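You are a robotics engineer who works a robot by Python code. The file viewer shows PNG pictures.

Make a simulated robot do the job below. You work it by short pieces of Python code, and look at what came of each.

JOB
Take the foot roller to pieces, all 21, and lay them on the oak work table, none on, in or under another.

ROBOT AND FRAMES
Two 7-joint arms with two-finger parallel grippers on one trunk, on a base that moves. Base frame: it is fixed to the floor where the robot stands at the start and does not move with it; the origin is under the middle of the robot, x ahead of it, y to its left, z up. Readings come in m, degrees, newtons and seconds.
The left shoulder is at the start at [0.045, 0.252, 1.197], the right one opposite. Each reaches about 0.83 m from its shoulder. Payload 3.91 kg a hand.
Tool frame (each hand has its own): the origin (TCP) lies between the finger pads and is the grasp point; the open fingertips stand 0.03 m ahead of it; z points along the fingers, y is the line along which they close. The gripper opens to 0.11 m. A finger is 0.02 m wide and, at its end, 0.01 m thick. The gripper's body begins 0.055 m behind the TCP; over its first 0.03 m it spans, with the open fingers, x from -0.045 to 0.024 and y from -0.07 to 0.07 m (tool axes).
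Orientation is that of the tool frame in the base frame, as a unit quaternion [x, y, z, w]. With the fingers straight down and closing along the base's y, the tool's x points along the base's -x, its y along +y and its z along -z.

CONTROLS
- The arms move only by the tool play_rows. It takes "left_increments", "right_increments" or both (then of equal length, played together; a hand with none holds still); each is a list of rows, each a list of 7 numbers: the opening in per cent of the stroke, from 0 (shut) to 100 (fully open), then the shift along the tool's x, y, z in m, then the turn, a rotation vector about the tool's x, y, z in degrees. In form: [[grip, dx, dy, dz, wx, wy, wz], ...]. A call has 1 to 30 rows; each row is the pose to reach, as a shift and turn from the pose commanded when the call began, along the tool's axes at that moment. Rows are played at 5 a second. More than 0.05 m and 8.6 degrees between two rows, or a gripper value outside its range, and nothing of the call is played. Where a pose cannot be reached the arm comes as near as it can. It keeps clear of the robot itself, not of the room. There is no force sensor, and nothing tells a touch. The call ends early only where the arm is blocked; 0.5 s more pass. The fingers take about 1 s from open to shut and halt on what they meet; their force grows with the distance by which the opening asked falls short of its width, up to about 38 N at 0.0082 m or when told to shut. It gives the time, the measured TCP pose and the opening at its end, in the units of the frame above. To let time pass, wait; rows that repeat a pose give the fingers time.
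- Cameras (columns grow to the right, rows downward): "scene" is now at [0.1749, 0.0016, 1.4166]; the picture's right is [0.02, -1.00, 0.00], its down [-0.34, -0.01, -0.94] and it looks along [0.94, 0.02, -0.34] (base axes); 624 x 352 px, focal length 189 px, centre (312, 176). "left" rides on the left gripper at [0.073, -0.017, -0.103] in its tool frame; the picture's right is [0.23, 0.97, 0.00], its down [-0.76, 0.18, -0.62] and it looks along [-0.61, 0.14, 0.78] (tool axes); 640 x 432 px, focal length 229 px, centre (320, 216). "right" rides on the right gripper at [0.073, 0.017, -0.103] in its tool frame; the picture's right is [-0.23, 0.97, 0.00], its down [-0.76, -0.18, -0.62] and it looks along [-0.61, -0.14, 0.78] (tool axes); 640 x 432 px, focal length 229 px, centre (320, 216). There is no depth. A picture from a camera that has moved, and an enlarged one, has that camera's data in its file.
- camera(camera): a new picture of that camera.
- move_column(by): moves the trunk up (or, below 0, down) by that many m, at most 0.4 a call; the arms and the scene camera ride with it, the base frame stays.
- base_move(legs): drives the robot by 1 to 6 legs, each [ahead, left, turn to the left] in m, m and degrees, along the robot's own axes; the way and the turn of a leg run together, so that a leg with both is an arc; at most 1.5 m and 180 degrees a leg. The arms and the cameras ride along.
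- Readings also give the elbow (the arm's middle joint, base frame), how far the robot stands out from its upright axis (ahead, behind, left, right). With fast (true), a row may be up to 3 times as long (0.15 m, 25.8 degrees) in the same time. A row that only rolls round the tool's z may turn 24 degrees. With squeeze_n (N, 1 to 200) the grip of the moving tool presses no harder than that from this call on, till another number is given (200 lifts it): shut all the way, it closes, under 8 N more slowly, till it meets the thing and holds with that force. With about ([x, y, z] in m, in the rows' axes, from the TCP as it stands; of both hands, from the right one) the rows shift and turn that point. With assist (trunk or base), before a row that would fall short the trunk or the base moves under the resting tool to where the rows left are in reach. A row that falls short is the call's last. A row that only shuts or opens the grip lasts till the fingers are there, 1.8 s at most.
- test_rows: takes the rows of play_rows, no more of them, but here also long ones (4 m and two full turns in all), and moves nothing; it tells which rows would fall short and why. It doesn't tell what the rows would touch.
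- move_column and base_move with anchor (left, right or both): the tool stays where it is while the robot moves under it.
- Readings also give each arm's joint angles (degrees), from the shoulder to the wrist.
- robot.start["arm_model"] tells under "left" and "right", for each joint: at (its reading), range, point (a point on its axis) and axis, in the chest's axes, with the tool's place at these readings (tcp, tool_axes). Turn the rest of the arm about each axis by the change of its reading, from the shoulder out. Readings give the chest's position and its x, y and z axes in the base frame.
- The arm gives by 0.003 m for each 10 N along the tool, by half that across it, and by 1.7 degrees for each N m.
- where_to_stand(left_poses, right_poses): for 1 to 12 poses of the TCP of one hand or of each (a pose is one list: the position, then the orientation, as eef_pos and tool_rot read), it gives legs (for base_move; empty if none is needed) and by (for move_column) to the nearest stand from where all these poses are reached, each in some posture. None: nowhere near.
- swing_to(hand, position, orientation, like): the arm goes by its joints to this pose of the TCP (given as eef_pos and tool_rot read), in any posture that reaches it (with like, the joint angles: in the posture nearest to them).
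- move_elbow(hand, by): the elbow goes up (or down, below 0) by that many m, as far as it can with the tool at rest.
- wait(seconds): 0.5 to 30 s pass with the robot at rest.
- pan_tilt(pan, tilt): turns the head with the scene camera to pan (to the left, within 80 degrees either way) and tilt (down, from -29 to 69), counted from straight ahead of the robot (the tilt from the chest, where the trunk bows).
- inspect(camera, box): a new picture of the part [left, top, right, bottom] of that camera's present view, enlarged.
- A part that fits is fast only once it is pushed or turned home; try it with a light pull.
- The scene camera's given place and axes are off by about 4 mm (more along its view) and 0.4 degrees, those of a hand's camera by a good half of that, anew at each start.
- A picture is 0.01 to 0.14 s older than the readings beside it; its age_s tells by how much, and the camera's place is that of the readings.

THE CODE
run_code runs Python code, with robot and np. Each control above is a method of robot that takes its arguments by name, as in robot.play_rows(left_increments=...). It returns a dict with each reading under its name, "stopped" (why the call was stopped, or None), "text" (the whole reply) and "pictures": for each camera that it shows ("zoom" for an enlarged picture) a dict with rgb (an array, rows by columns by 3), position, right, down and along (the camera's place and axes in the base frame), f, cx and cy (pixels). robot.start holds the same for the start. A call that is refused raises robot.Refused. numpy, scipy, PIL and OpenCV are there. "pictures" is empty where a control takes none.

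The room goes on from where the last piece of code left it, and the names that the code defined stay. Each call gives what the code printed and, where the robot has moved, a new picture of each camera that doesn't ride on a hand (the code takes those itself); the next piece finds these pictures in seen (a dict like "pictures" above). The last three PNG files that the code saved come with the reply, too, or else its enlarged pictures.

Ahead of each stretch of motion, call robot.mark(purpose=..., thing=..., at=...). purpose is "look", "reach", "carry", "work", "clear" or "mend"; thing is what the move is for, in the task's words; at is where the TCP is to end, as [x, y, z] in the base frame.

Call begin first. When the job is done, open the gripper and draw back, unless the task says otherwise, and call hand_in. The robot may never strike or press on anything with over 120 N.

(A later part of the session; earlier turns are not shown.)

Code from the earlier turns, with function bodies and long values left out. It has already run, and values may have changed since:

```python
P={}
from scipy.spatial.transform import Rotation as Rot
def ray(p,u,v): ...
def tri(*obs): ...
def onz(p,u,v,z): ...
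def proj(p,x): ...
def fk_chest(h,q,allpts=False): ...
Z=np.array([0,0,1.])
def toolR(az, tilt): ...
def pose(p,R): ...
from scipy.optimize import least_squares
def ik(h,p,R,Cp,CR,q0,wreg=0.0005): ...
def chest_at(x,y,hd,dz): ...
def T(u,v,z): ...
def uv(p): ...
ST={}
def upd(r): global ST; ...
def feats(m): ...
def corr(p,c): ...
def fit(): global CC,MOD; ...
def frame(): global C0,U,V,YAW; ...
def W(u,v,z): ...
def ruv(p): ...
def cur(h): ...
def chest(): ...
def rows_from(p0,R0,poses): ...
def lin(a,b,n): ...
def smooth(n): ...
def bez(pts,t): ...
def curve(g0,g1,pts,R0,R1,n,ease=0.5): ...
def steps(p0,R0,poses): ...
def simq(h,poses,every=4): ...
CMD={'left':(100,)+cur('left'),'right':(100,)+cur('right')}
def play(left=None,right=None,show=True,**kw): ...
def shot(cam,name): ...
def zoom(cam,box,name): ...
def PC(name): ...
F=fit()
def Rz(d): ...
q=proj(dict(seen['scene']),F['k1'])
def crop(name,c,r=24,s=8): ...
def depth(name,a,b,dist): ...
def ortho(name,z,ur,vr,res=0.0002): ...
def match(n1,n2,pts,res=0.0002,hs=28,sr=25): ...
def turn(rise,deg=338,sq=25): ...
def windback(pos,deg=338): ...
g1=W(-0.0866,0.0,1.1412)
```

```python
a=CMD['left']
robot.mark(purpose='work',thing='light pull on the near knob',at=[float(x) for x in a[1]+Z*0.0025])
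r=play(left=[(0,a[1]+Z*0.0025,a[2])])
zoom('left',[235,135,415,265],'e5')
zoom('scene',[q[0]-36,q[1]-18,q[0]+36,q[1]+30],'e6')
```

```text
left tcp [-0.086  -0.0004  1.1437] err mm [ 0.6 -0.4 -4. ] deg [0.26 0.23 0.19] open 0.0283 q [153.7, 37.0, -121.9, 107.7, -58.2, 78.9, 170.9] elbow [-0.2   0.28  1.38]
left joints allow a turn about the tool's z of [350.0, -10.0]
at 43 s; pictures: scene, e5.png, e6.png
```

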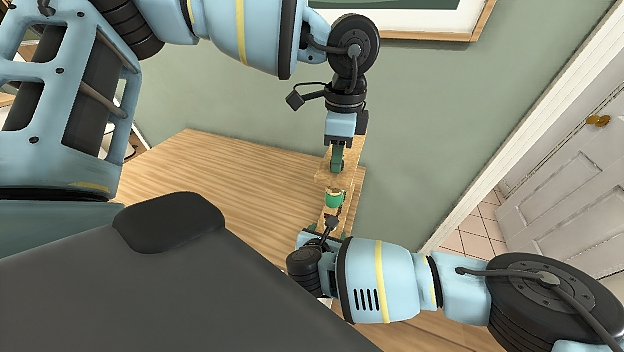

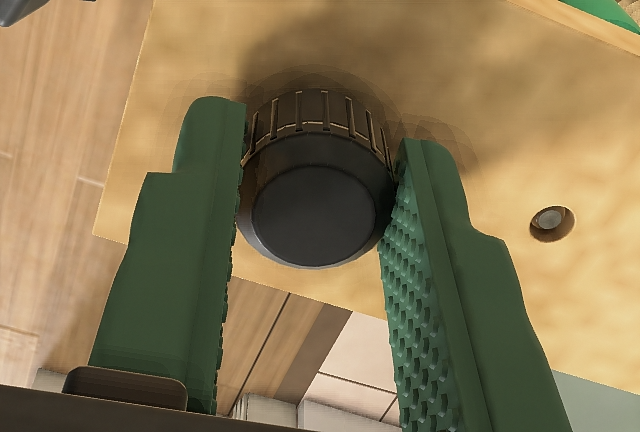

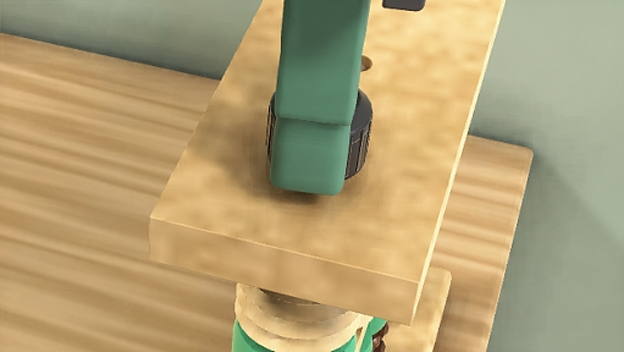

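```python
def cycle(pos,rise=0.0047):
    robot.mark(purpose='work',thing='unscrew the knob',at=[float(x) for x in pos+Z*rise])
    windback(pos);turn(rise)
    return cur('left')[0][2]-CMD['left'][1][2]
z=1.1432
for i in range(3):
    e=cycle(W(-0.0866,0.0,z))
    zoom('scene',[q[0]-36,q[1]-18,q[0]+36,q[1]+30],'e%d'%(7+i))
    if e>-0.0016:break
    z+=0.0014
print(i,z)
zoom('left',[235,135,415,265],'e5')
```

```text
left tcp [-0.0857  0.0008  1.143 ] err mm [ 0.9  0.8 -0.2] deg [-0.16 -0.02 -0.21] open 0.0467 q [123.4, 42.6, -83.7, 107.9, -75.3, 101.4, -157.8] elbow [-0.15  0.29  1.27]
left joints allow a turn about the tool's z of [10.0, -350.0]
left tcp [-0.0871  0.0003  1.1484] err mm [-0.5  0.3  0.5] deg [-0.09 -0.08  0.35] open 0.029 q [153.2, 37.2, -121.5, 107.5, -58.3, 79.1, 171.0] elbow [-0.2   0.28  1.38]
left joints allow a turn about the tool's z of [350.0, -10.0]
0 1.1432
at 51 s; pictures: scene, e7.png, e5.png
```

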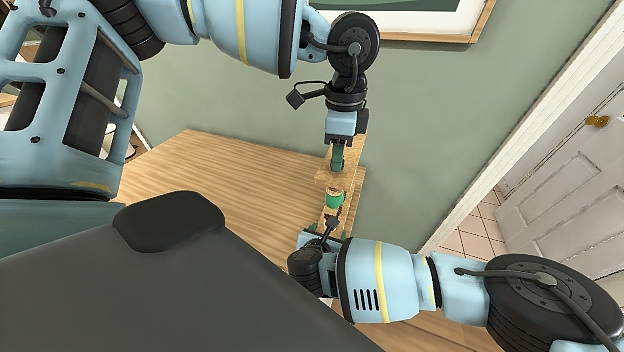

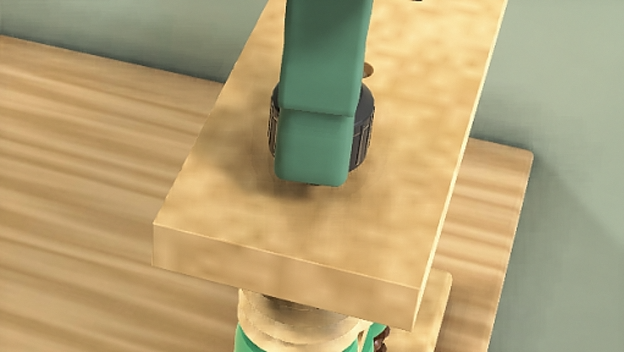

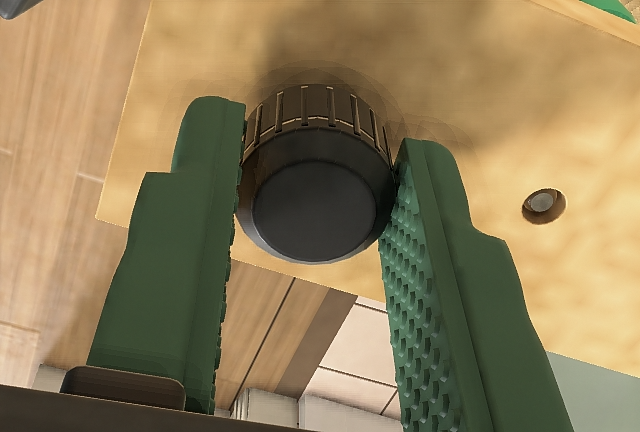

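```python
a=CMD['left']
robot.mark(purpose='carry',thing='near knob',at=[float(x) for x in a[1]+Z*0.035])
r=play(left=[(0,a[1]+Z*d,a[2]) for d in (0.006,0.018,0.035)])
zoom('scene',[q[0]-45,q[1]-30,q[0]+45,q[1]+30],'f0')
zoom('left',[235,105,415,265],'f1')
```

```text
left tcp [-0.0869  0.0003  1.1835] err mm [-0.3  0.3  0.6] deg [-0.    0.    0.11] open 0.029 q [155.5, 36.9, -119.3, 104.5, -55.4, 83.7, 169.4] elbow [-0.21  0.28  1.39]
left joints allow a turn about the tool's z of [350.0, -10.0]
at 52 s; pictures: scene, f0.png, f1.png
```

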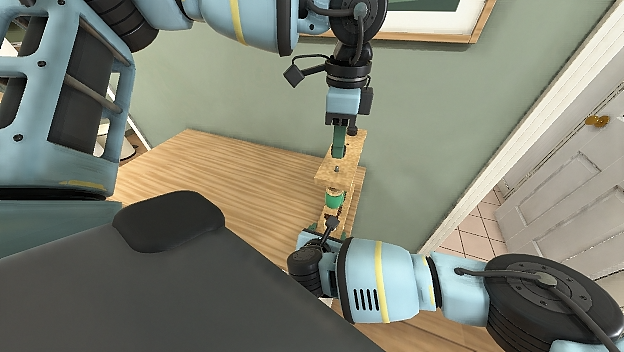

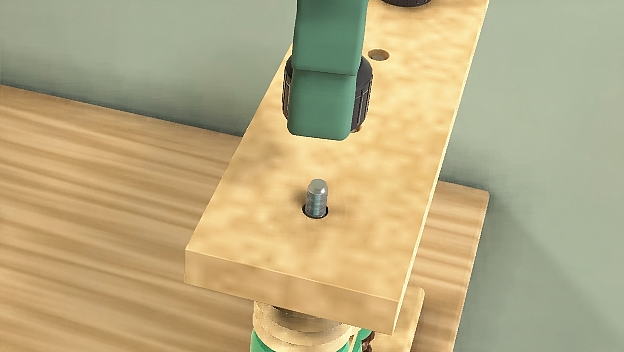

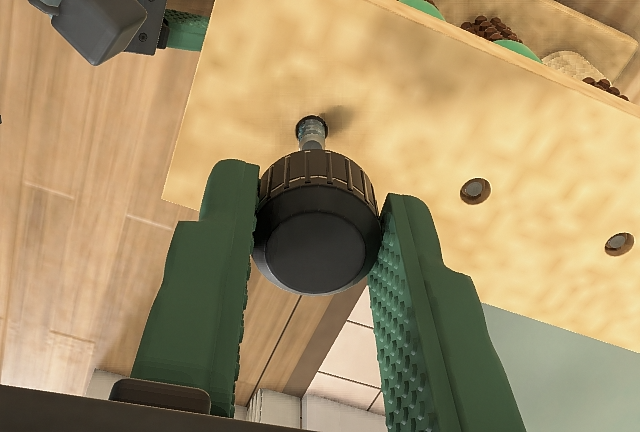

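```python
ZT=MOD['zt']
def rollpath(g0,g1,pts,R0,deg,n,ease=0.6):
    out=[]
    for t in np.arange(1,n+1)/n:
        te=(1-ease)*t+ease*(3*t*t-2*t**3)
        out.append((g0+(g1-g0)*min(1,t*1.5),bez(pts,te),Rz(deg*t)@R0))
    return out
def test(h,ps):
    t=robot.test_rows(**{h+'_increments':rows_from(CMD[h][1],CMD[h][2],ps)})['text'];return t
a=CMD['left'];tg=W(0.10,0.225,ZT+0.0352)
ps=rollpath(0,0,[a[1],W(-0.05,0.17,1.2),W(0.10,0.225,1.1),tg+Z*0.02],a[2],-160,19)
ps+=[(0,tg+Z*0.007,ps[-1][2]),(0,tg,ps[-1][2])]
print(steps(a[1],a[2],ps));t=test('left',ps);print(t)
if t.startswith('every'):
    robot.mark(purpose='carry',thing='near knob',at=[float(x) for x in tg])
    r=play(left=ps)
    zoom('left',[235,105,415,265],'f2')
```

```text
(np.float64(0.02946025737063486), np.float64(8.421052631578966))
every row is in reach
left tcp [0.0995 0.2252 0.8961] err mm [-0.5  0.2 -0.4] deg [ 0.09 -0.07  0.07] open 0.029 q [111.6, 50.3, -114.7, 66.0, -79.2, 69.1, -33.4] elbow [-0.17  0.33  1.19]
left joints allow a turn about the tool's z of [130.0, -210.0]
at 57 s; pictures: scene, f2.png
```

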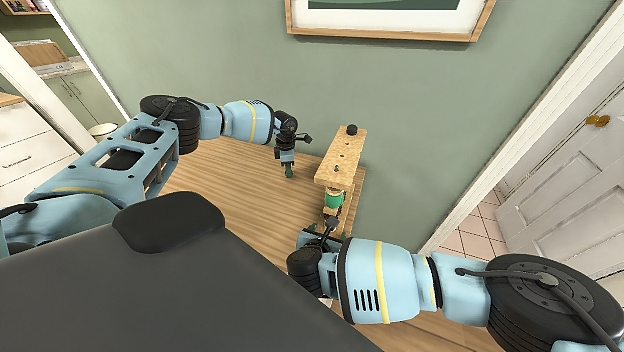

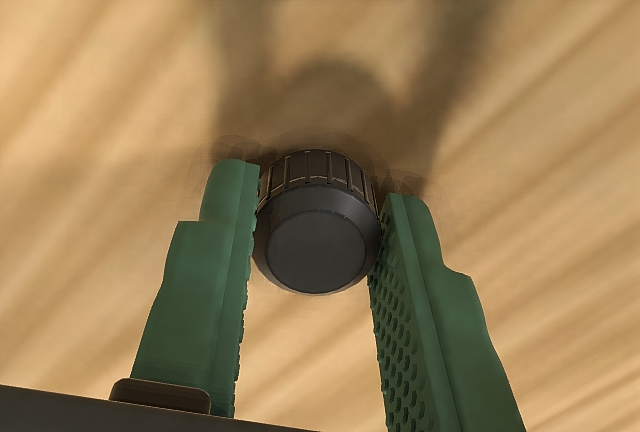

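```python
def zat(cam,x,w,name):
    p=corr(robot.camera(camera=cam)['pictures'][cam],CC[cam]);c=proj(p,x);H,Wd=p['rgb'].shape[:2];h=w*H/Wd
    l=int(np.clip(c[0]-w/2,0,Wd-w));t=int(np.clip(c[1]-h/2,0,H-h))
    return zoom(cam,[l,t,l+w,t+h],name)
zat('scene',tg-Z*0.02,40,'f3')
zat('scene',F['k2'],60,'f4');print(proj(PC('f4'),F['k2']))
```

```text
[317.6402 183.4925]
at 57 s; pictures: f3.png, f4.png
```

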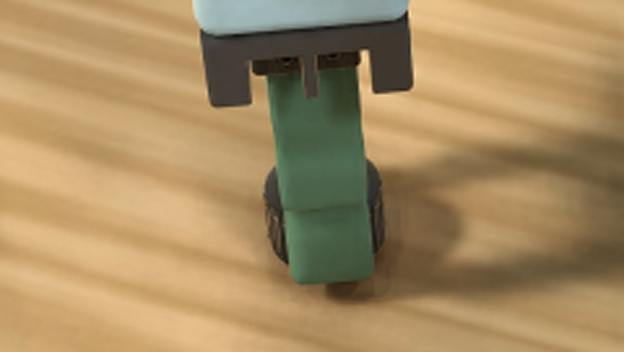

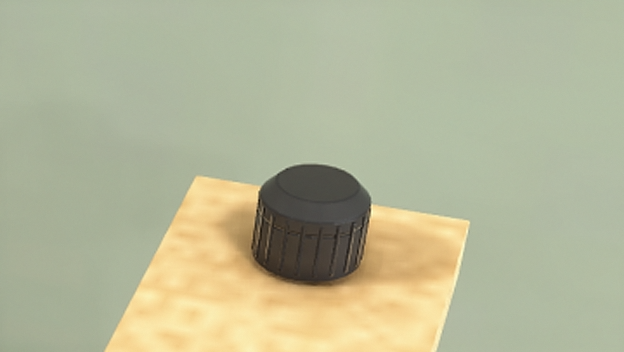

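```python
a=CMD['left']
robot.mark(purpose='clear',thing='near knob',at=[float(x) for x in a[1]])
r=play(left=[(45,a[1],a[2])])
zoom('left',[235,105,415,265],'f5')
a=CMD['left'];pre=F['h4']+Z*0.075
for deg in (-150,-160,-170):
    ps=[(45,a[1]+Z*0.02,a[2])]+rollpath(45,48,[a[1]+Z*0.02,W(0.09,0.225,1.15),W(0.08,0.12,1.24),pre],a[2],deg,20)
    print(deg,steps(a[1],a[2],ps),test('left',ps));simq('left',ps,7)
```

```text
left tcp [0.0995 0.2253 0.896 ] err mm [-0.5  0.3 -0.5] deg [ 0.09 -0.07  0.07] open 0.0501 q [111.5, 50.3, -114.6, 65.9, -79.2, 69.1, -33.4] elbow [-0.17  0.33  1.19]
left joints allow a turn about the tool's z of [130.0, -210.0]
-150 (np.float64(0.029296961797285418), np.float64(7.500000000000021)) every row is in reach
   6 [ 128.   52. -110.   72.  -78.   88.  -75.] 0.0 elbow [-0.18  0.34  1.26] wrist [0.09 0.21 1.25] tcp [0.09 0.21 1.06]
   13 [ 135.   38. -102.   64.  -74.  102. -119.] 0.0 elbow [-0.16  0.27  1.31] wrist [0.08 0.1  1.38] tcp [0.08 0.1  1.19]
   20 [ 131.   25.  -98.   57.  -75.  101. -165.] 0.0002 elbow [-0.14  0.2   1.3 ] wrist [0.09 0.   1.37] tcp [0.09 0.   1.18]
-160 (np.float64(0.029296961797285418), np.float64(8.00000000000002)) every row is in reach
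   6 [ 128.   53. -110.   72.  -78.   89.  -78.] 0.0 elbow [-0.18  0.34  1.26] wrist [0.09 0.21 1.25] tcp [0.09 0.21 1.06]
   13 [ 135.   38. -102.   64.  -74.  102. -126.] 0.0 elbow [-0.16  0.27  1.31] wrist [0.08 0.1  1.38] tcp [0.08 0.1  1.19]
   20 [ 121.   26.  -78.   59.  -90.  109. -172.] 0.0044 elbow [-0.13  0.2   1.26] wrist [0.08 0.   1.37] tcp [0.09 0.   1.18]
-170 (np.float64(0.029296961797285418), np.float64(8.500000000000039)) left hand would fall short: row 20, 21 (row 20: joint 7 at its end (1 is at the shoulder); short by 0.005 m and 4.0 degrees; another posture of the arm reaches the last pose; with assist the robot looks for a place from which the rows are in reach)
   6 [ 128.   53. -109.   72.  -78.   89.  -81.] 0.0 elbow [-0.18  0.34  1.26] wrist [0.09 0.21 1.25] tcp [0.09 0.21 1.06]
   13 [ 135.   38. -102.   64.  -74.  102. -132.] 0.0 elbow [-0.16  0.27  1.31] wrist [0.08 0.1  1.38] tcp [0.08 0.1  1.19]
   20 [ 116.   30.  -69.   66.  -95.  112. -172.] 0.0398 elbow [-0.14  0.23  1.27] wrist [0.07 0.02 1.36] tcp [0.09 0.   1.18]
at 57 s; pictures: scene, f5.png
```

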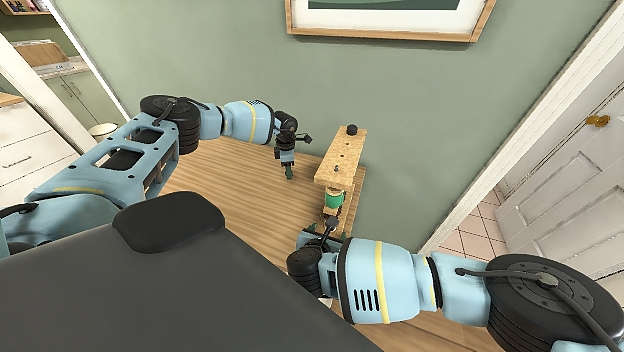

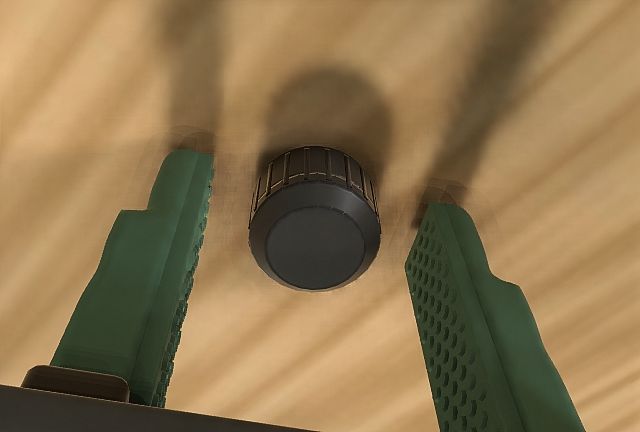

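```python
ZT=0.860
ps=[(45,a[1]+Z*0.02,a[2])]+rollpath(45,48,[a[1]+Z*0.02,W(0.09,0.225,1.15),W(0.08,0.12,1.24),pre],a[2],-150,20)
robot.mark(purpose='reach',thing='far knob of the foot roller',at=[float(x) for x in pre])
r=play(left=ps)
zoom('left',[235,85,415,245],'g0')
print({k:tuple(int(a) for a in proj(PC('g0'),F[k]).round()) for k in ['k2','h4','h3','h2','tFL','tFR']})
```

```text
left tcp [0.0855 0.0002 1.1794] err mm [-0.9  0.2  1.2] deg [-0.06  0.15  0.23] open 0.0523 q [128.6, 25.5, -95.7, 57.1, -76.6, 101.5, -164.8] elbow [-0.14  0.2   1.3 ]
left joints allow a turn about the tool's z of [0.0, -350.0]
{'k2': (311, 217), 'h4': (310, 183), 'h3': (236, -30), 'h2': (119, -367), 'tFL': (464, 251), 'tFR': (236, 315)}
at 62 s; pictures: scene, g0.png
```

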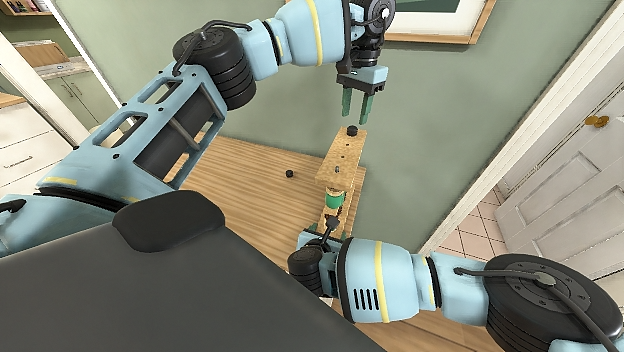

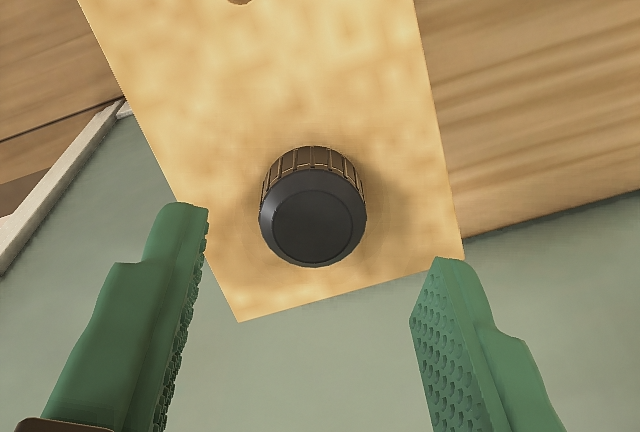

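```python
k=onz(PC('g0'),312,227,MOD['H']+MOD['kh']);print(ruv(k),ruv(onz(PC('b1'),282,314,MOD['H']+MOD['kh'])))
g2=W(ruv(k)[0],ruv(k)[1],1.1365)
a=CMD['left']
robot.mark(purpose='reach',thing='far knob of the foot roller',at=[float(x) for x in g2])
r=play(left=curve(48,42,[a[1],g2],a[2],a[2],3,1.0))
zoom('left',[235,135,415,265],'g1')
a=CMD['left']
print(test('left',[(0,a[1],Rz(d)@a[2]) for d in np.linspace(0,338,16)[1:]]))
```

```text
[ 0.0894 -0.0006  1.1257] [-0.0866  0.0001  1.1257]
left tcp [ 0.0896 -0.0009  1.1371] err mm [ 0.3 -0.3  0.6] deg [-0.05 -0.11  0.23] open 0.046 q [127.9, 26.9, -99.4, 60.8, -75.7, 96.5, -163.4] elbow [-0.14  0.2   1.28]
left joints allow a turn about the tool's z of [10.0, -350.0]
left hand would fall short: row 8, 9, 10, 11, 12, 13, 14, 15 (row 8: joint 7 at its end (1 is at the shoulder); short by 0.0 m and 170.0 degrees; another posture of the arm reaches the last pose; with assist the robot looks for a place from which the rows are in reach)
at 63 s; pictures: scene, g1.png
```

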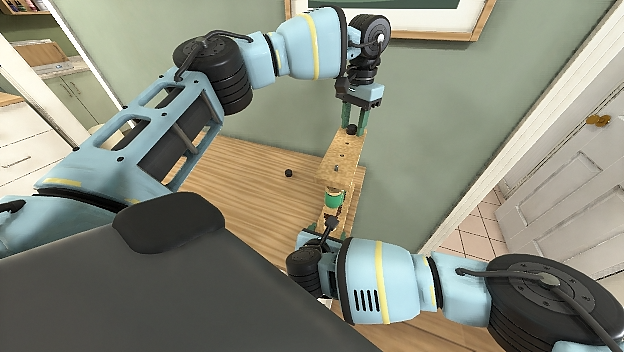

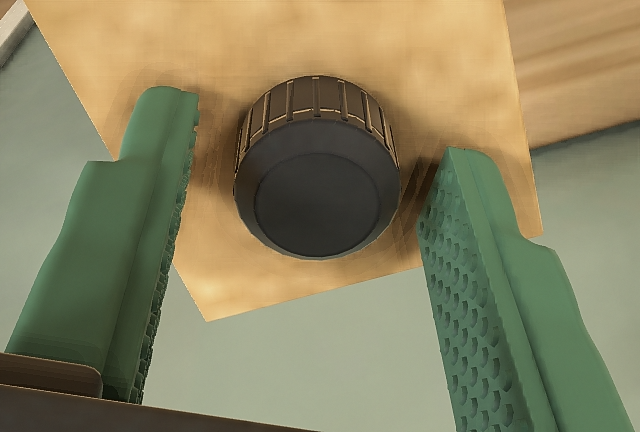

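```python
def rows_from(p0,R0,poses):
    out=[];prev=np.zeros(3)
    for g,p,R in poses:
        w=Rot.from_matrix(R0.T@R).as_rotvec();n=np.linalg.norm(w)
        if n>1e-6:
            w2=w*(1-2*np.pi/n)
            if np.linalg.norm(w2-prev)<np.linalg.norm(w-prev):w=w2
        prev=w
        out.append([float(g)]+[float(x) for x in R0.T@(p-p0)]+[float(x) for x in np.degrees(w)])
    return out
g2=W(0.0884,-0.0006,1.1365)
ps=[(0,g2,a[2])]+[(0,g2+Z*0.002*d/335,Rz(d)@a[2]) for d in np.linspace(0,335,16)[1:]]
t=test('left',ps);print(t)
if t.startswith('every'):
    robot.mark(purpose='work',thing='unscrew the far knob',at=[float(x) for x in g2+Z*0.002])
    r=play(left=ps,squeeze_n=25)
    zoom('left',[235,135,415,265],'g2')
    zat('scene',F['k2'],60,'g3')
```

```text
every row is in reach
left tcp [ 0.0883 -0.0018  1.138 ] err mm [-0.1 -1.2 -0.5] deg [0.2  0.28 0.23] open 0.0284 q [140.1, 21.1, -128.8, 60.1, -52.3, 83.9, 165.2] elbow [-0.16  0.19  1.35]
left joints allow a turn about the tool's z of [340.0, -10.0]
at 68 s; pictures: scene, g2.png, g3.png
```

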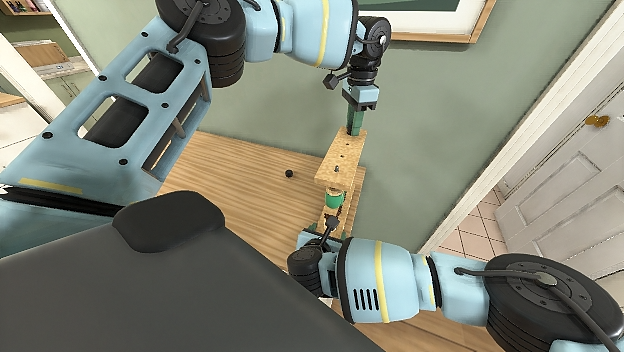

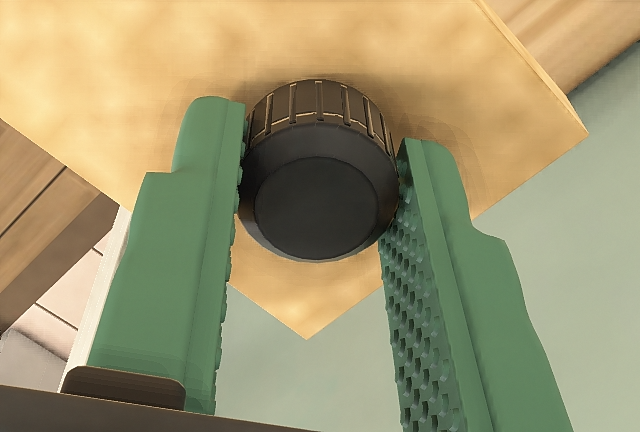

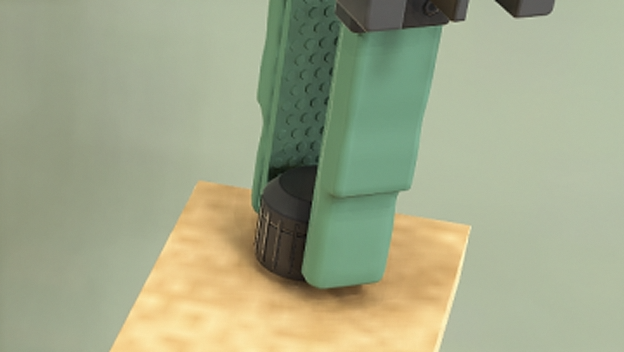

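```python
def cycle(pos,rise,deg=335):
    robot.mark(purpose='work',thing='unscrew the far knob',at=[float(x) for x in pos+Z*rise])
    windback(pos,deg);turn(rise,deg)
    return cur('left')[0][2]-CMD['left'][1][2]
z=1.1379
for i in range(3):
    e=cycle(W(0.0884,-0.0008,z),0.0022);z+=0.0014
    if ST['stopped']:break
zat('scene',F['k2'],60,'g4')
if not ST['stopped']:
    e=cycle(W(0.0884,-0.0008,z),0.005)
zat('scene',F['k2'],60,'g5');zoom('left',[235,135,415,265],'g6')
```

```text
left tcp [ 0.0895 -0.0004  1.1389] err mm [1.1 0.4 1. ] deg [ 0.05  0.11 -0.03] open 0.0458 q [125.9, 26.9, -97.0, 60.4, -77.4, 97.5, -163.6] elbow [-0.14  0.21  1.28]
left joints allow a turn about the tool's z of [10.0, -340.0]
left tcp [ 0.0886 -0.0014  1.1391] err mm [ 0.2 -0.6 -1. ] deg [-0.28  0.2   0.07] open 0.0291 q [139.1, 21.6, -127.5, 60.1, -53.4, 84.1, 165.3] elbow [-0.16  0.19  1.34]
left joints allow a turn about the tool's z of [340.0, -10.0]
left tcp [ 0.0888 -0.0012  1.1397] err mm [ 0.4 -0.4  0.4] deg [-0.06  0.15 -0.18] open 0.046 q [126.6, 26.7, -97.9, 60.1, -76.8, 97.2, -163.8] elbow [-0.14  0.2   1.29]
left joints allow a turn about the tool's z of [10.0, -350.0]
left tcp [ 0.0887 -0.0012  1.1408] err mm [ 0.3 -0.4 -0.7] deg [-0.09  0.07  0.07] open 0.0281 q [140.1, 21.5, -128.0, 60.3, -52.9, 84.1, 165.3] elbow [-0.16  0.19  1.35]
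left joints allow a turn about the tool's z of [340.0, -10.0]
left tcp [ 0.0891 -0.0001  1.1407] err mm [0.7 0.7 0. ] deg [-0.27  0.24 -0.44] open 0.0462 q [125.9, 26.7, -97.6, 60.0, -76.9, 97.3, -164.2] elbow [-0.14  0.21  1.28]
left joints allow a turn about the tool's z of [10.0, -350.0]
left tcp [ 0.089  -0.0008  1.1419] err mm [ 0.6 -0.  -1. ] deg [-0.32 -0.05 -0.18] open 0.0289 q [140.3, 21.7, -127.4, 60.3, -53.3, 84.5, 165.3] elbow [-0.16  0.19  1.34]
left joints allow a turn about the tool's z of [340.0, -10.0]
left tcp [ 0.0894 -0.0003  1.1424] err mm [1.  0.5 0.3] deg [ 0.05  0.11 -0.29] open 0.046 q [125.4, 26.6, -95.5, 59.8, -78.5, 98.5, -164.0] elbow [-0.14  0.2   1.28]
left joints allow a turn about the tool's z of [10.0, -350.0]
left tcp [ 0.089  -0.0017  1.1478] err mm [ 0.6 -0.9  0.7] deg [-0.07 -0.09  0.23] open 0.0282 q [141.0, 21.2, -128.3, 59.9, -52.5, 84.7, 165.3] elbow [-0.16  0.19  1.35]
left joints allow a turn about the tool's z of [340.0, -10.0]
at 101 s; pictures: scene, g4.png, g5.png, g6.png
```

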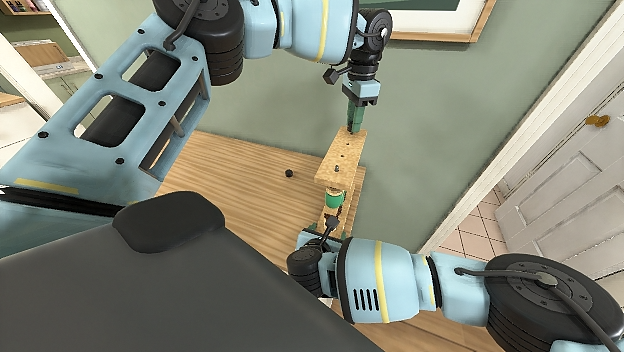

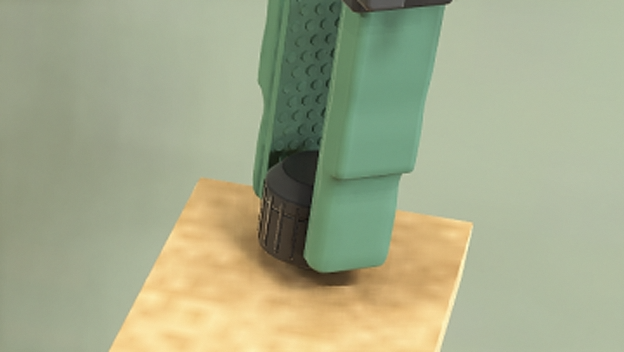

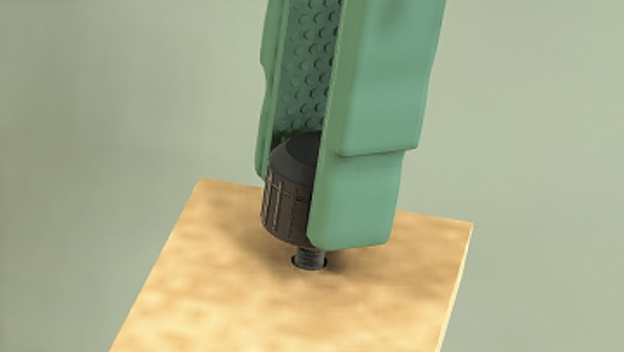

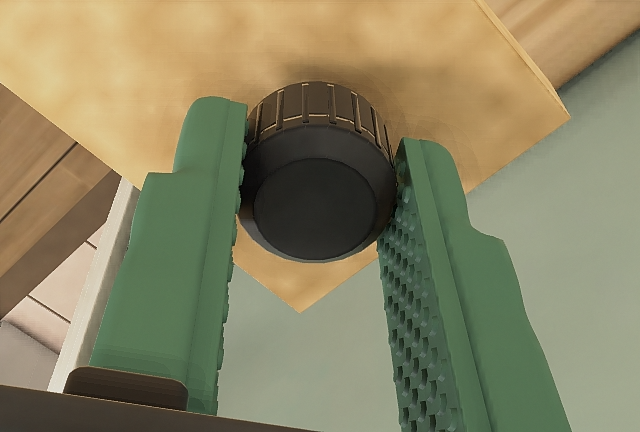

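```python
a=CMD['left'];tg=W(0.10,0.16,ZT+0.0345)
hd=np.degrees(np.arctan2(a[2][1,0],a[2][0,0]));print(hd)
up=a[1]+Z*0.028
ps=[(0,a[1]+Z*0.01,a[2]),(0,up,a[2])]+rollpath(0,0,[up,W(0.09,0.02,1.215),W(0.10,0.2,1.22),W(0.10,0.16,1.05),tg+Z*0.02],a[2],YAW-hd,17)
ps+=[(0,tg+Z*0.006,ps[-1][2]),(0,tg,ps[-1][2])]
print(steps(a[1],a[2],ps));print(np.array([ruv(p[1]) for p in ps]).round(3).T);t=test('left',ps);print(t)
if t.startswith('every'):
    robot.mark(purpose='carry',thing='far knob',at=[float(x) for x in tg])
    r=play(left=ps)
    zoom('left',[235,105,415,265],'g7')
    zat('scene',W(0,0,1.09),150,'g8')
```

```text
107.99999999999999
(np.float64(0.03458355632247524), np.float64(7.256625762259282))
[[ 0.088  0.088  0.089  0.089  0.09   0.091  0.092  0.093  0.095  0.096  0.097  0.098  0.099  0.1    0.1    0.1    0.1    0.1    0.1    0.1    0.1  ]
 [-0.001 -0.001  0.002  0.009  0.02   0.036  0.056  0.078  0.101  0.121  0.138  0.15   0.158  0.161  0.162  0.162  0.161  0.16   0.16   0.16   0.16 ]
 [ 1.157  1.175  1.18   1.185  1.19   1.194  1.195  1.191  1.181  1.165  1.142  1.114  1.082  1.048  1.013  0.981  0.953  0.931  0.914  0.9    0.894]]
every row is in reach
left tcp [0.1002 0.1597 0.8954] err mm [ 0.2 -0.3  0.9] deg [ 0.21 -0.14  0.19] open 0.0282 q [115.2, 42.5, -122.7, 67.1, -74.2, 65.1, 34.8] elbow [-0.15  0.29  1.2 ]
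left joints allow a turn about the tool's z of [200.0, -140.0]
at 106 s; pictures: scene, g7.png, g8.png
```

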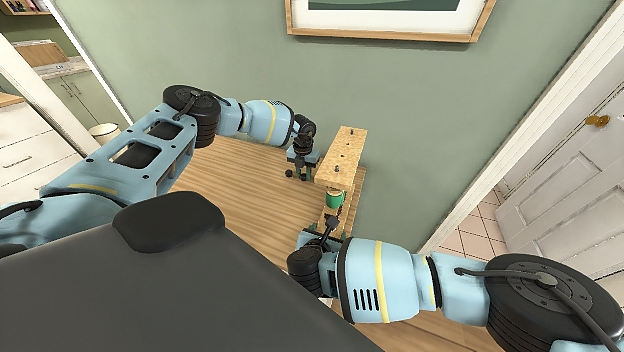

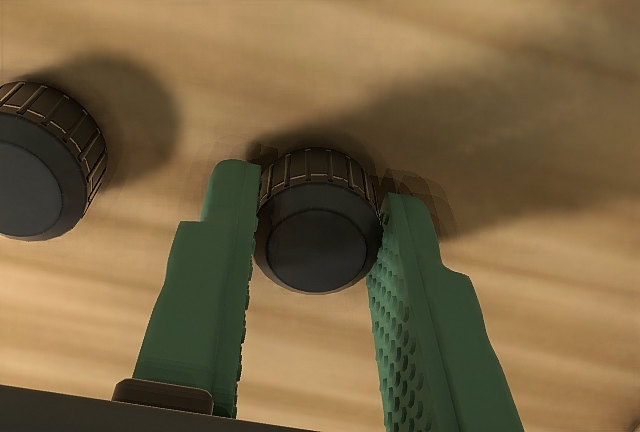

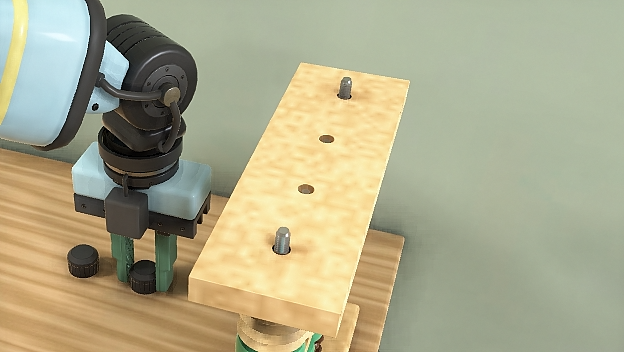

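```python
a=CMD['left'];Rp=toolR(YAW,90);pre=W(0.001,-0.0004,1.16)
ps=[(42,a[1],a[2]),(42,a[1]+Z*0.025,a[2])]+curve(42,100,[a[1]+Z*0.025,W(0.09,0.17,1.12),W(0.02,0.16,1.27),W(0.001,0.0,1.2),pre],a[2],Rp,13,0.6)
print(steps(a[1],a[2],ps));print(np.array([[p[0]/1000]+list(ruv(p[1])) for p in ps]).round(3).T);t=test('left',ps);print(t)
if t.startswith('every'):
    robot.mark(purpose='reach',thing='top plate of the foot roller',at=[float(x) for x in pre])
    r=play(left=ps)
    shot('left','h0')
    print({k:tuple(int(a) for a in proj(PC('h0'),F[k]).round()) for k in ['h1','h4','h3','h2','tNL','tNR']})
    zoom('left',[200,0,440,260],'h1')
    print({k:tuple(int(a) for a in proj(PC('h1'),F[k]).round()) for k in ['h1','h4','h3','h2','tNL','tNR']})
```

```text
(np.float64(0.05211222616545545), np.float64(3.12373147341229e-15))
[[ 0.042  0.042  0.048  0.054  0.059  0.065  0.071  0.077  0.083  0.088  0.094  0.1    0.1    0.1    0.1  ]
 [ 0.1    0.1    0.098  0.093  0.084  0.073  0.059  0.044  0.03   0.018  0.01   0.005  0.002  0.001  0.001]
 [ 0.16   0.16   0.161  0.162  0.161  0.155  0.143  0.124  0.099  0.072  0.045  0.023  0.008  0.001 -0.   ]
 [ 0.894  0.92   0.952  0.996  1.046  1.097  1.141  1.174  1.195  1.201  1.198  1.188  1.177  1.167  1.16 ]]
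every row is in reach
Traceback (most recent call last):
  File "code38", line 7, in <module>
    r=play(left=ps)
  File "code13", line 7, in play
    r=upd(robot.play_rows(**a,**kw))
          ~~~~~~~~~~~~~~~^^^^^^^^^^
Refused: row 5 steps farther than a row can; nothing moved
at 106 s; pictures: scene
```

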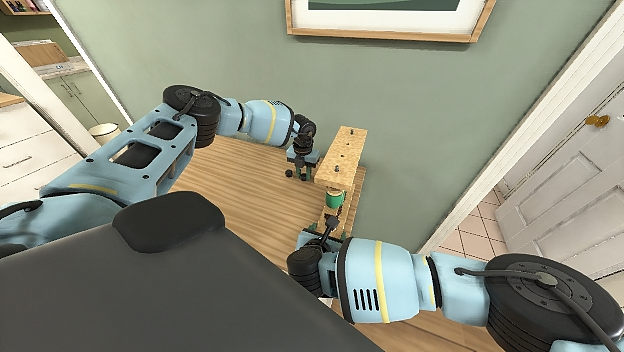

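```python
ps=[(42,a[1],a[2]),(42,a[1]+Z*0.025,a[2])]+curve(42,100,[a[1]+Z*0.025,W(0.09,0.17,1.12),W(0.02,0.16,1.27),W(0.001,0.0,1.2),pre],a[2],Rp,15,0.5)
print(steps(a[1],a[2],ps))
robot.mark(purpose='reach',thing='top plate of the foot roller',at=[float(x) for x in pre])
r=play(left=ps)
shot('left','h0')
zoom('left',[200,0,440,260],'h1')
print({k:tuple(int(a) for a in proj(PC('h1'),F[k]).round()) for k in ['h1','h4','h3','h2','tNL','tNR']})
```

```text
(np.float64(0.04445985617093992), np.float64(3.12373147341229e-15))
left tcp [ 0.0017 -0.0016  1.1603] err mm [ 0.7 -1.2  0.3] deg [ 0.1  -0.13 -0.15] open 0.1101 q [142.7, 33.4, -114.2, 86.1, -62.9, 87.9, 60.7] elbow [-0.17  0.25  1.35]
left joints allow a turn about the tool's z of [230.0, -120.0]
{'h1': (282, 405), 'h4': (373, 20), 'h3': (328, 208), 'h2': (301, 325), 'tNL': (210, 436), 'tNR': (332, 454)}
at 110 s; pictures: scene, h0.png, h1.png
```

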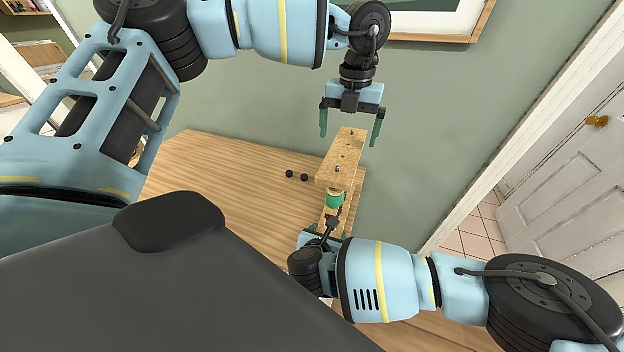

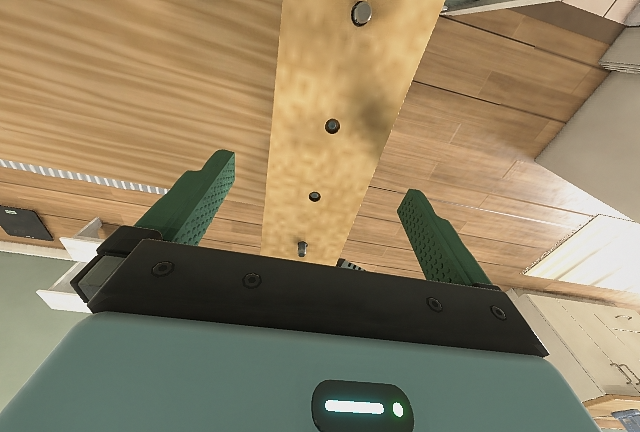

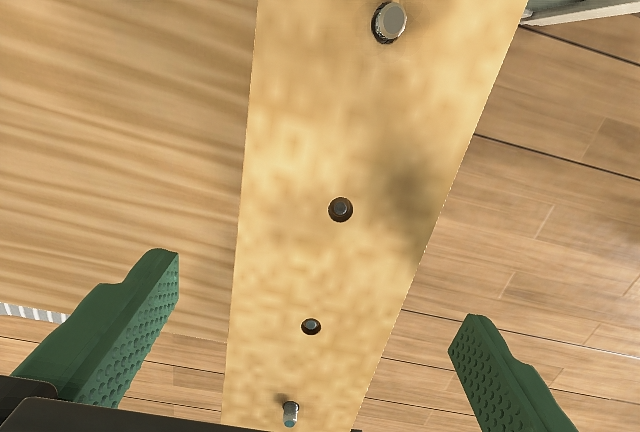

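```python
for n,px in zip(['h4','h3','h2','h1'],[(388,23),(341,209),(311,326),(291,405)]):print(n,ruv(onz(PC('h1'),*px,MOD['H'])),ruv(onz(P['h1'],*px,MOD['H'])))
p,R=cur('left');c=P['h1'];print(R.T@(c['position']-p),R.T@c['right'],R.T@c['down'],R.T@c['along'])
c=P['h0'];print(R.T@(c['position']-p),R.T@c['right'],R.T@c['down'],R.T@c['along'])
# knob axis in tool frame
ct=dict(P['d0']);ct['position']=R.T@(c['position']-p)
for k in ['right','down','along']:ct[k]=R.T@c[k]
for cc in (np.zeros(6),CC['left']):
    q_=corr(ct,cc);o,d=ray(q_,315,212);print(o+d*(0.0122-o[2])/d[2])
    c0=dict(ct);c0.update(f=P['h0']['f'],cx=320,cy=216);q_=corr(c0,cc)
    print([proj(q_,np.array([sx*0.01,sy*0.055,0.03])).round(1) for sy in (-1,1) for sx in (-1,1)])
zat('scene',W(0,0,1.1),110,'h2')
print({k:tuple(int(a) for a in proj(PC('h2'),F[k]).round()) for k in ['h1','h4','h3','h2','tNL','tNR','tFL','tFR']})
zoom('left',[190,135,260,205],'h3');zoom('left',[375,170,445,240],'h4')
```

```text
h4 [ 0.0868 -0.0049  1.1032] [ 0.0865 -0.005   1.1032]
h3 [ 0.0294 -0.005   1.1032] [ 0.0283 -0.0054  1.1032]
h2 [-0.0282 -0.005   1.1032] [-0.0301 -0.0055  1.1032]
h1 [-0.0848 -0.0051  1.1032] [-0.0874 -0.0058  1.1032]
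[ 0.0724 -0.0153 -0.1016] [0.2284 0.9735 0.0023] [-0.76    0.1797 -0.6246] [-0.6086  0.1409  0.7808]
[ 0.0724 -0.0153 -0.1016] [0.2284 0.9735 0.0023] [-0.76    0.1797 -0.6246] [-0.6086  0.1409  0.7808]
[-0.003   0.0043  0.0122]
[array([231.2, 174.5]), array([231., 145.]), array([390.1, 206.2]), array([402.7, 182.3])]
[-0.0011  0.0038  0.0122]
[array([230.6, 177. ]), array([230.1, 147.4]), array([390.9, 208.4]), array([403.6, 184.4])]
{'h1': (267, 290), 'h4': (355, 80), 'h3': (330, 139), 'h2': (301, 208), 'tNL': (140, 327), 'tNR': (347, 379), 'tFL': (296, 33), 'tFR': (444, 58)}
at 110 s; pictures: h2.png, h3.png, h4.png
```

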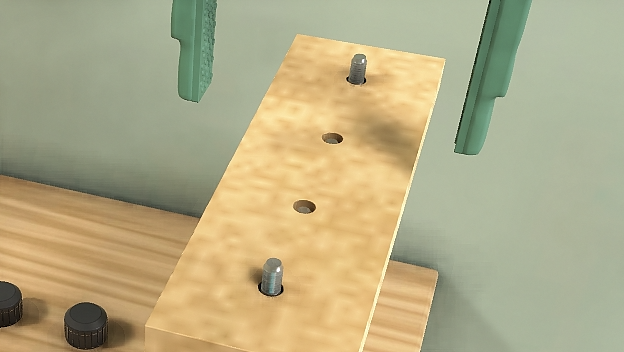

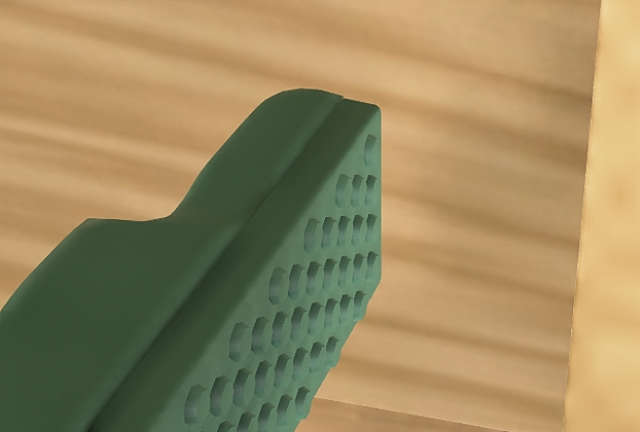

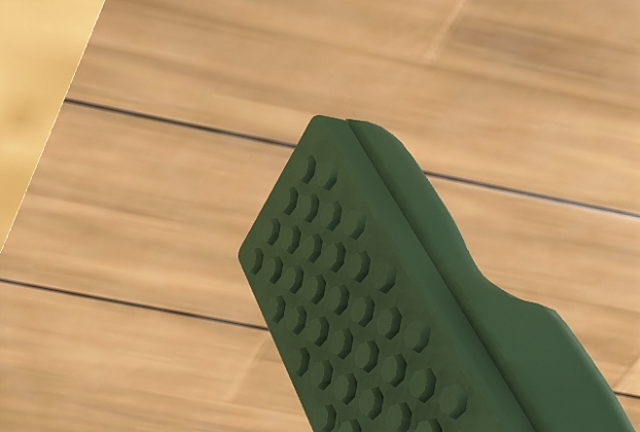

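```python
F0=P['h0']['f']
def full(name,u,v):p=P[name];return np.array([320+(u-p['cx'])*F0/p['f'],216+(v-p['cy'])*F0/p['f']])
Rn=np.column_stack([[0.2284,0.9735,0.0],[-0.76,0.1785,-0.6246],[-0.608,0.1425,0.781]]);u_,_,vt=np.linalg.svd(Rn);Rn=u_@vt
nom=dict(position=np.array([0.0727,-0.017,-0.1028]),right=Rn[:,0],down=Rn[:,1],along=Rn[:,2],f=F0,cx=320,cy=216)
ob=[(full('h3',381,106),1,-1),(full('h3',381,280),-1,-1),(full('h4',315,114),1,1),(full('h4',238,256),-1,1)]
kn=full('d0',315,211)
def res(x):
    c=corr(nom,x[:6]);r=[]
    for w,sx,sy in ob:r+=list((proj(c,np.array([sx*x[6],sy*(0.055+x[7]),0.03+x[8]]))-w)/0.4)
    r+=list((proj(c,np.array([x[9],0,0.0122+x[10]]))-kn)/0.4)
    return np.r_[r,x[:6]/[.002,.002,.003,.2,.2,.2],(x[6]-0.0095)/.001,x[7]/.001,x[8]/.0007,x[9]/.0006,x[10]/.001]
s=least_squares(res,np.r_[np.zeros(6),0.01,0,0,0,0],x_scale=[.002]*3+[.2]*3+[.001]*5);print(s.x,s.fun.round(1))
CAL=corr(nom,s.x[:6])
TP={}
def PT(name,pose=None):
    p,R=pose or TP[name];c=dict(P[name]);c['position']=p+R@CAL['position']
    for k in ['right','down','along']:c[k]=R@CAL[k]
    return c
_zoom=zoom;_shot=shot
def zoom(cam,box,name):
    if cam=='left':TP[name]=CMD['left'][1:]
    return _zoom(cam,box,name)
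def shot(cam,name):
    if cam=='left':TP[name]=CMD['left'][1:]
    return _shot(cam,name)
TP['h1']=CMD['left'][1:]
for n,px in zip(['h4','h3','h2','h1'],[(388,23),(341,209),(311,326),(291,405)]):print(n,ruv(onz(PT('h1'),*px,MOD['H'])))
for px in [(257,2),(221,424),(526,2),(351,430)]:print(ruv(onz(PT('h1'),*px,MOD['H'])))
```

```text
[-0.0019 -0.0035  0.0013  0.0959 -0.1167  0.1478  0.0097  0.0008 -0.0006  0.0002  0.0006] [-0.  -0.4  0.1 -0.3 -0.   0.3 -0.4 -0.1  0.2  0.2 -0.9 -1.8  0.4  0.5 -0.6  0.7  0.2  0.8 -0.9  0.4  0.6]
h4 [0.0876 0.0002 1.1032]
h3 [ 0.0304 -0.0001  1.1032]
h2 [-0.0271 -0.0002  1.1032]
h1 [-0.0835 -0.0005  1.1032]
[0.0832 0.0402 1.1032]
[-0.1093  0.0381  1.1032]
[ 0.1015 -0.0387  1.1032]
[-0.0967 -0.0405  1.1032]
at 110 s; pictures: none, as the robot has not moved
```

```python
a=CMD['left'];Rp=toolR(YAW+0.3,90);gp=W(0.0015,-0.0002,1.1185)
robot.mark(purpose='reach',thing='top plate of the foot roller',at=[float(x) for x in gp])
r=play(left=curve(100,88,[a[1],gp],a[2],Rp,3,1.0)+[(0,gp,Rp)],squeeze_n=30)
robot.mark(purpose='work',thing='lift the top plate off the rods',at=[float(x) for x in gp+Z*0.05])
r=play(left=[(0,gp+Z*d,Rp) for d in (0.004,0.011,0.02,0.033,0.05)])
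zat('scene',W(0,0,1.09),150,'i0');shot('left','i1');shot('right','i2')
```

```text
left tcp [ 0.0027 -0.0009  1.1184] err mm [ 1.2 -0.7 -0.1] deg [ 0.23 -0.03  0.  ] open 0.0795 q [141.0, 34.2, -116.9, 89.1, -64.6, 83.1, 62.3] elbow [-0.17  0.25  1.34]
left joints allow a turn about the tool's z of [240.0, -120.0]
left tcp [ 0.0025 -0.0001  1.1681] err mm [ 1.   0.1 -0.4] deg [ 0.23 -0.03  0.  ] open 0.0797 q [144.3, 33.2, -114.3, 85.2, -61.8, 89.0, 60.6] elbow [-0.17  0.25  1.35]
left joints allow a turn about the tool's z of [230.0, -120.0]
at 113 s; pictures: scene, i0.png, i1.png, i2.png
```

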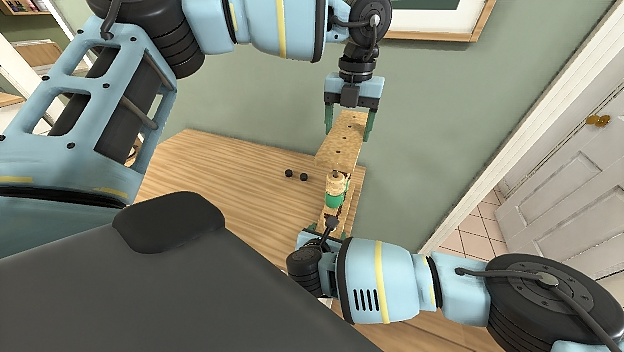

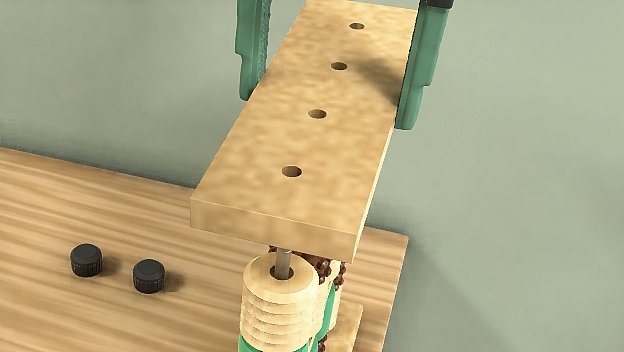

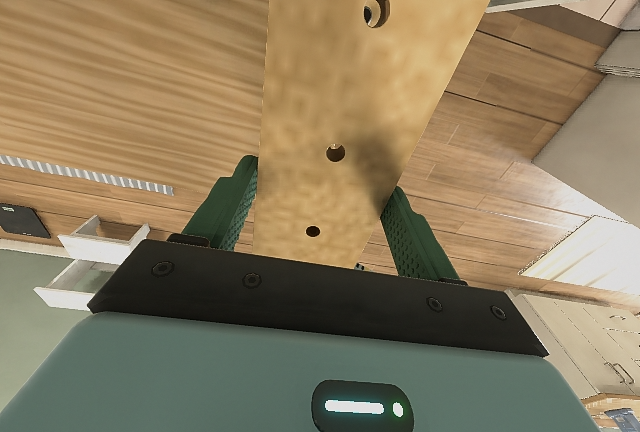

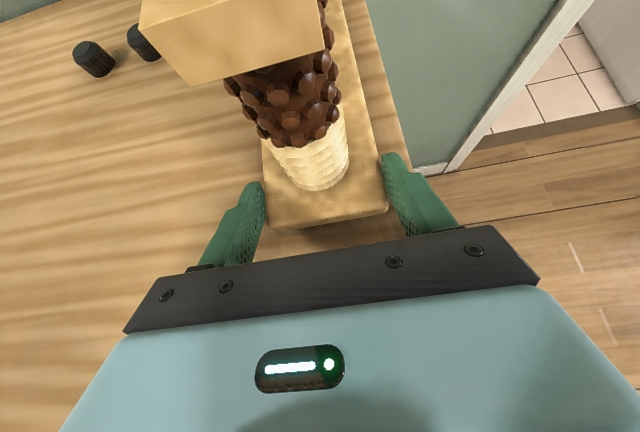

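```python
a=CMD['left'];tg=W(-0.058,0.18,0.8918)
ps=curve(0,0,[a[1],W(-0.01,0.12,1.2),W(-0.058,0.2,1.17),W(-0.058,0.18,1.0),tg+Z*0.015],a[2],toolR(YAW,90),15,0.6)
ps+=[(0,tg+Z*0.005,ps[-1][2]),(0,tg,ps[-1][2])]
print(steps(a[1],a[2],ps));print(np.array([ruv(p[1]) for p in ps]).round(3).T);t=test('left',ps);print(t)
if t.startswith('every'):
    robot.mark(purpose='carry',thing='top plate',at=[float(x) for x in tg])
    r=play(left=ps)
    zat('scene',W(0,0,1.03),170,'j0');zat('scene',tg,120,'j1');shot('right','j2')
```

```text
(np.float64(0.03626050036457566), np.float64(0.02597333333333341))
[[-0.    -0.004 -0.009 -0.015 -0.023 -0.031 -0.039 -0.045 -0.051 -0.054 -0.056 -0.058 -0.058 -0.058 -0.058 -0.058 -0.058]
 [ 0.016  0.038  0.063  0.089  0.114  0.136  0.154  0.167  0.175  0.18   0.181  0.181  0.181  0.18   0.18   0.18   0.18 ]
 [ 1.172  1.176  1.178  1.176  1.169  1.154  1.132  1.103  1.07   1.034  0.999  0.967  0.94   0.92   0.907  0.897  0.892]]
every row is in reach
left tcp [-0.0585  0.1786  0.8941] err mm [-0.5 -1.4  2.3] deg [ 0.21 -0.14 -0.15] open 0.0797 q [120.3, 66.1, -122.1, 111.0, -94.8, 67.3, 59.2] elbow [-0.23  0.41  1.2 ]
left joints allow a turn about the tool's z of [230.0, -110.0]
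at 117 s; pictures: scene, j0.png, j1.png, j2.png
```

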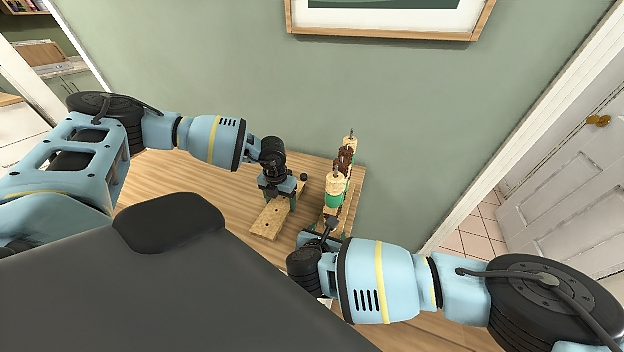

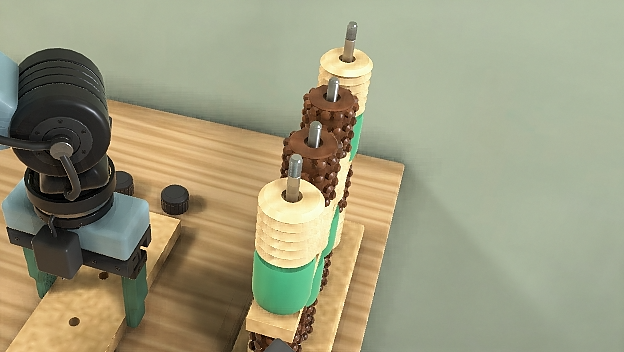

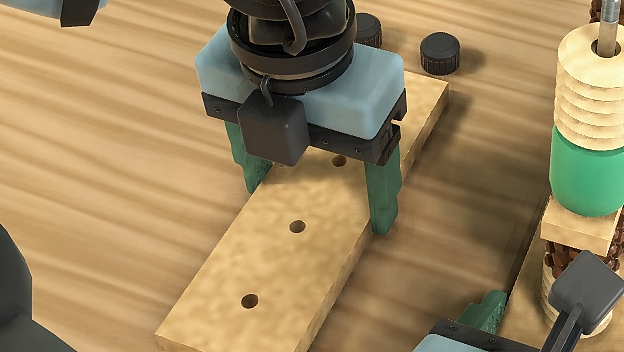

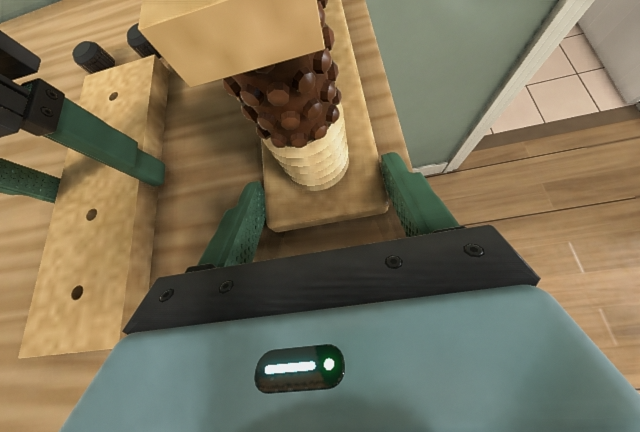

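```python
a=CMD['left'];TILT=28;Rs=toolR(YAW-90,TILT);pre=W(-0.085,0.075,1.10)
ps=[(90,a[1]+Z*0.001,a[2]),(90,a[1]+Z*0.025,a[2])]+curve(90,52,[a[1]+Z*0.025,W(-0.06,0.18,1.05),W(-0.085,0.14,1.135),pre],a[2],Rs,15,0.3)
print(steps(a[1],a[2],ps));simq('left',ps);t=test('left',ps);print(t)
if t.startswith('every'):
    robot.mark(purpose='reach',thing='top roller on the near rod',at=[float(x) for x in pre])
    r=play(left=ps)
    shot('left','k0');zat('scene',W(0,0,1.03),150,'k1');zoom('left',[140,0,440,200],'k2')
```

```text
(np.float64(0.02400000000000002), np.float64(8.074653079278981))
   3 [ 127.   74. -119.  117.  -92.   70.   49.] 0.0 elbow [-0.26  0.43  1.22] wrist [-0.08  0.2   1.15] tcp [-0.06  0.18  0.96]
   7 [ 135.   85. -111.  124.  -83.   65.   21.] 0.0 elbow [-0.32  0.46  1.21] wrist [-0.11  0.24  1.22] tcp [-0.07  0.16  1.05]
   11 [ 136.   88. -109.  124.  -65.   55.  -14.] 0.0 elbow [-0.33  0.47  1.2 ] wrist [-0.12  0.26  1.23] tcp [-0.08  0.13  1.1 ]
   15 [ 131.   84. -110.  120.  -42.   46.  -55.] 0.0 elbow [-0.31  0.46  1.21] wrist [-0.09  0.25  1.2 ] tcp [-0.08  0.08  1.1 ]
   16 [ 129.   83. -111.  119.  -36.   45.  -64.] 0.0 elbow [-0.3   0.46  1.21] wrist [-0.09  0.24  1.19] tcp [-0.09  0.07  1.1 ]
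every row is in reach
left tcp [-0.0842  0.0741  1.1012] err mm [ 0.8 -0.9  1.2] deg [-0.17 -0.23 -0.04] open 0.0574 q [122.8, 82.7, -105.0, 118.5, -37.2, 45.3, -64.0] elbow [-0.3   0.46  1.2 ]
left joints allow a turn about the tool's z of [110.0, -240.0]
at 121 s; pictures: scene, k0.png, k1.png, k2.png
```

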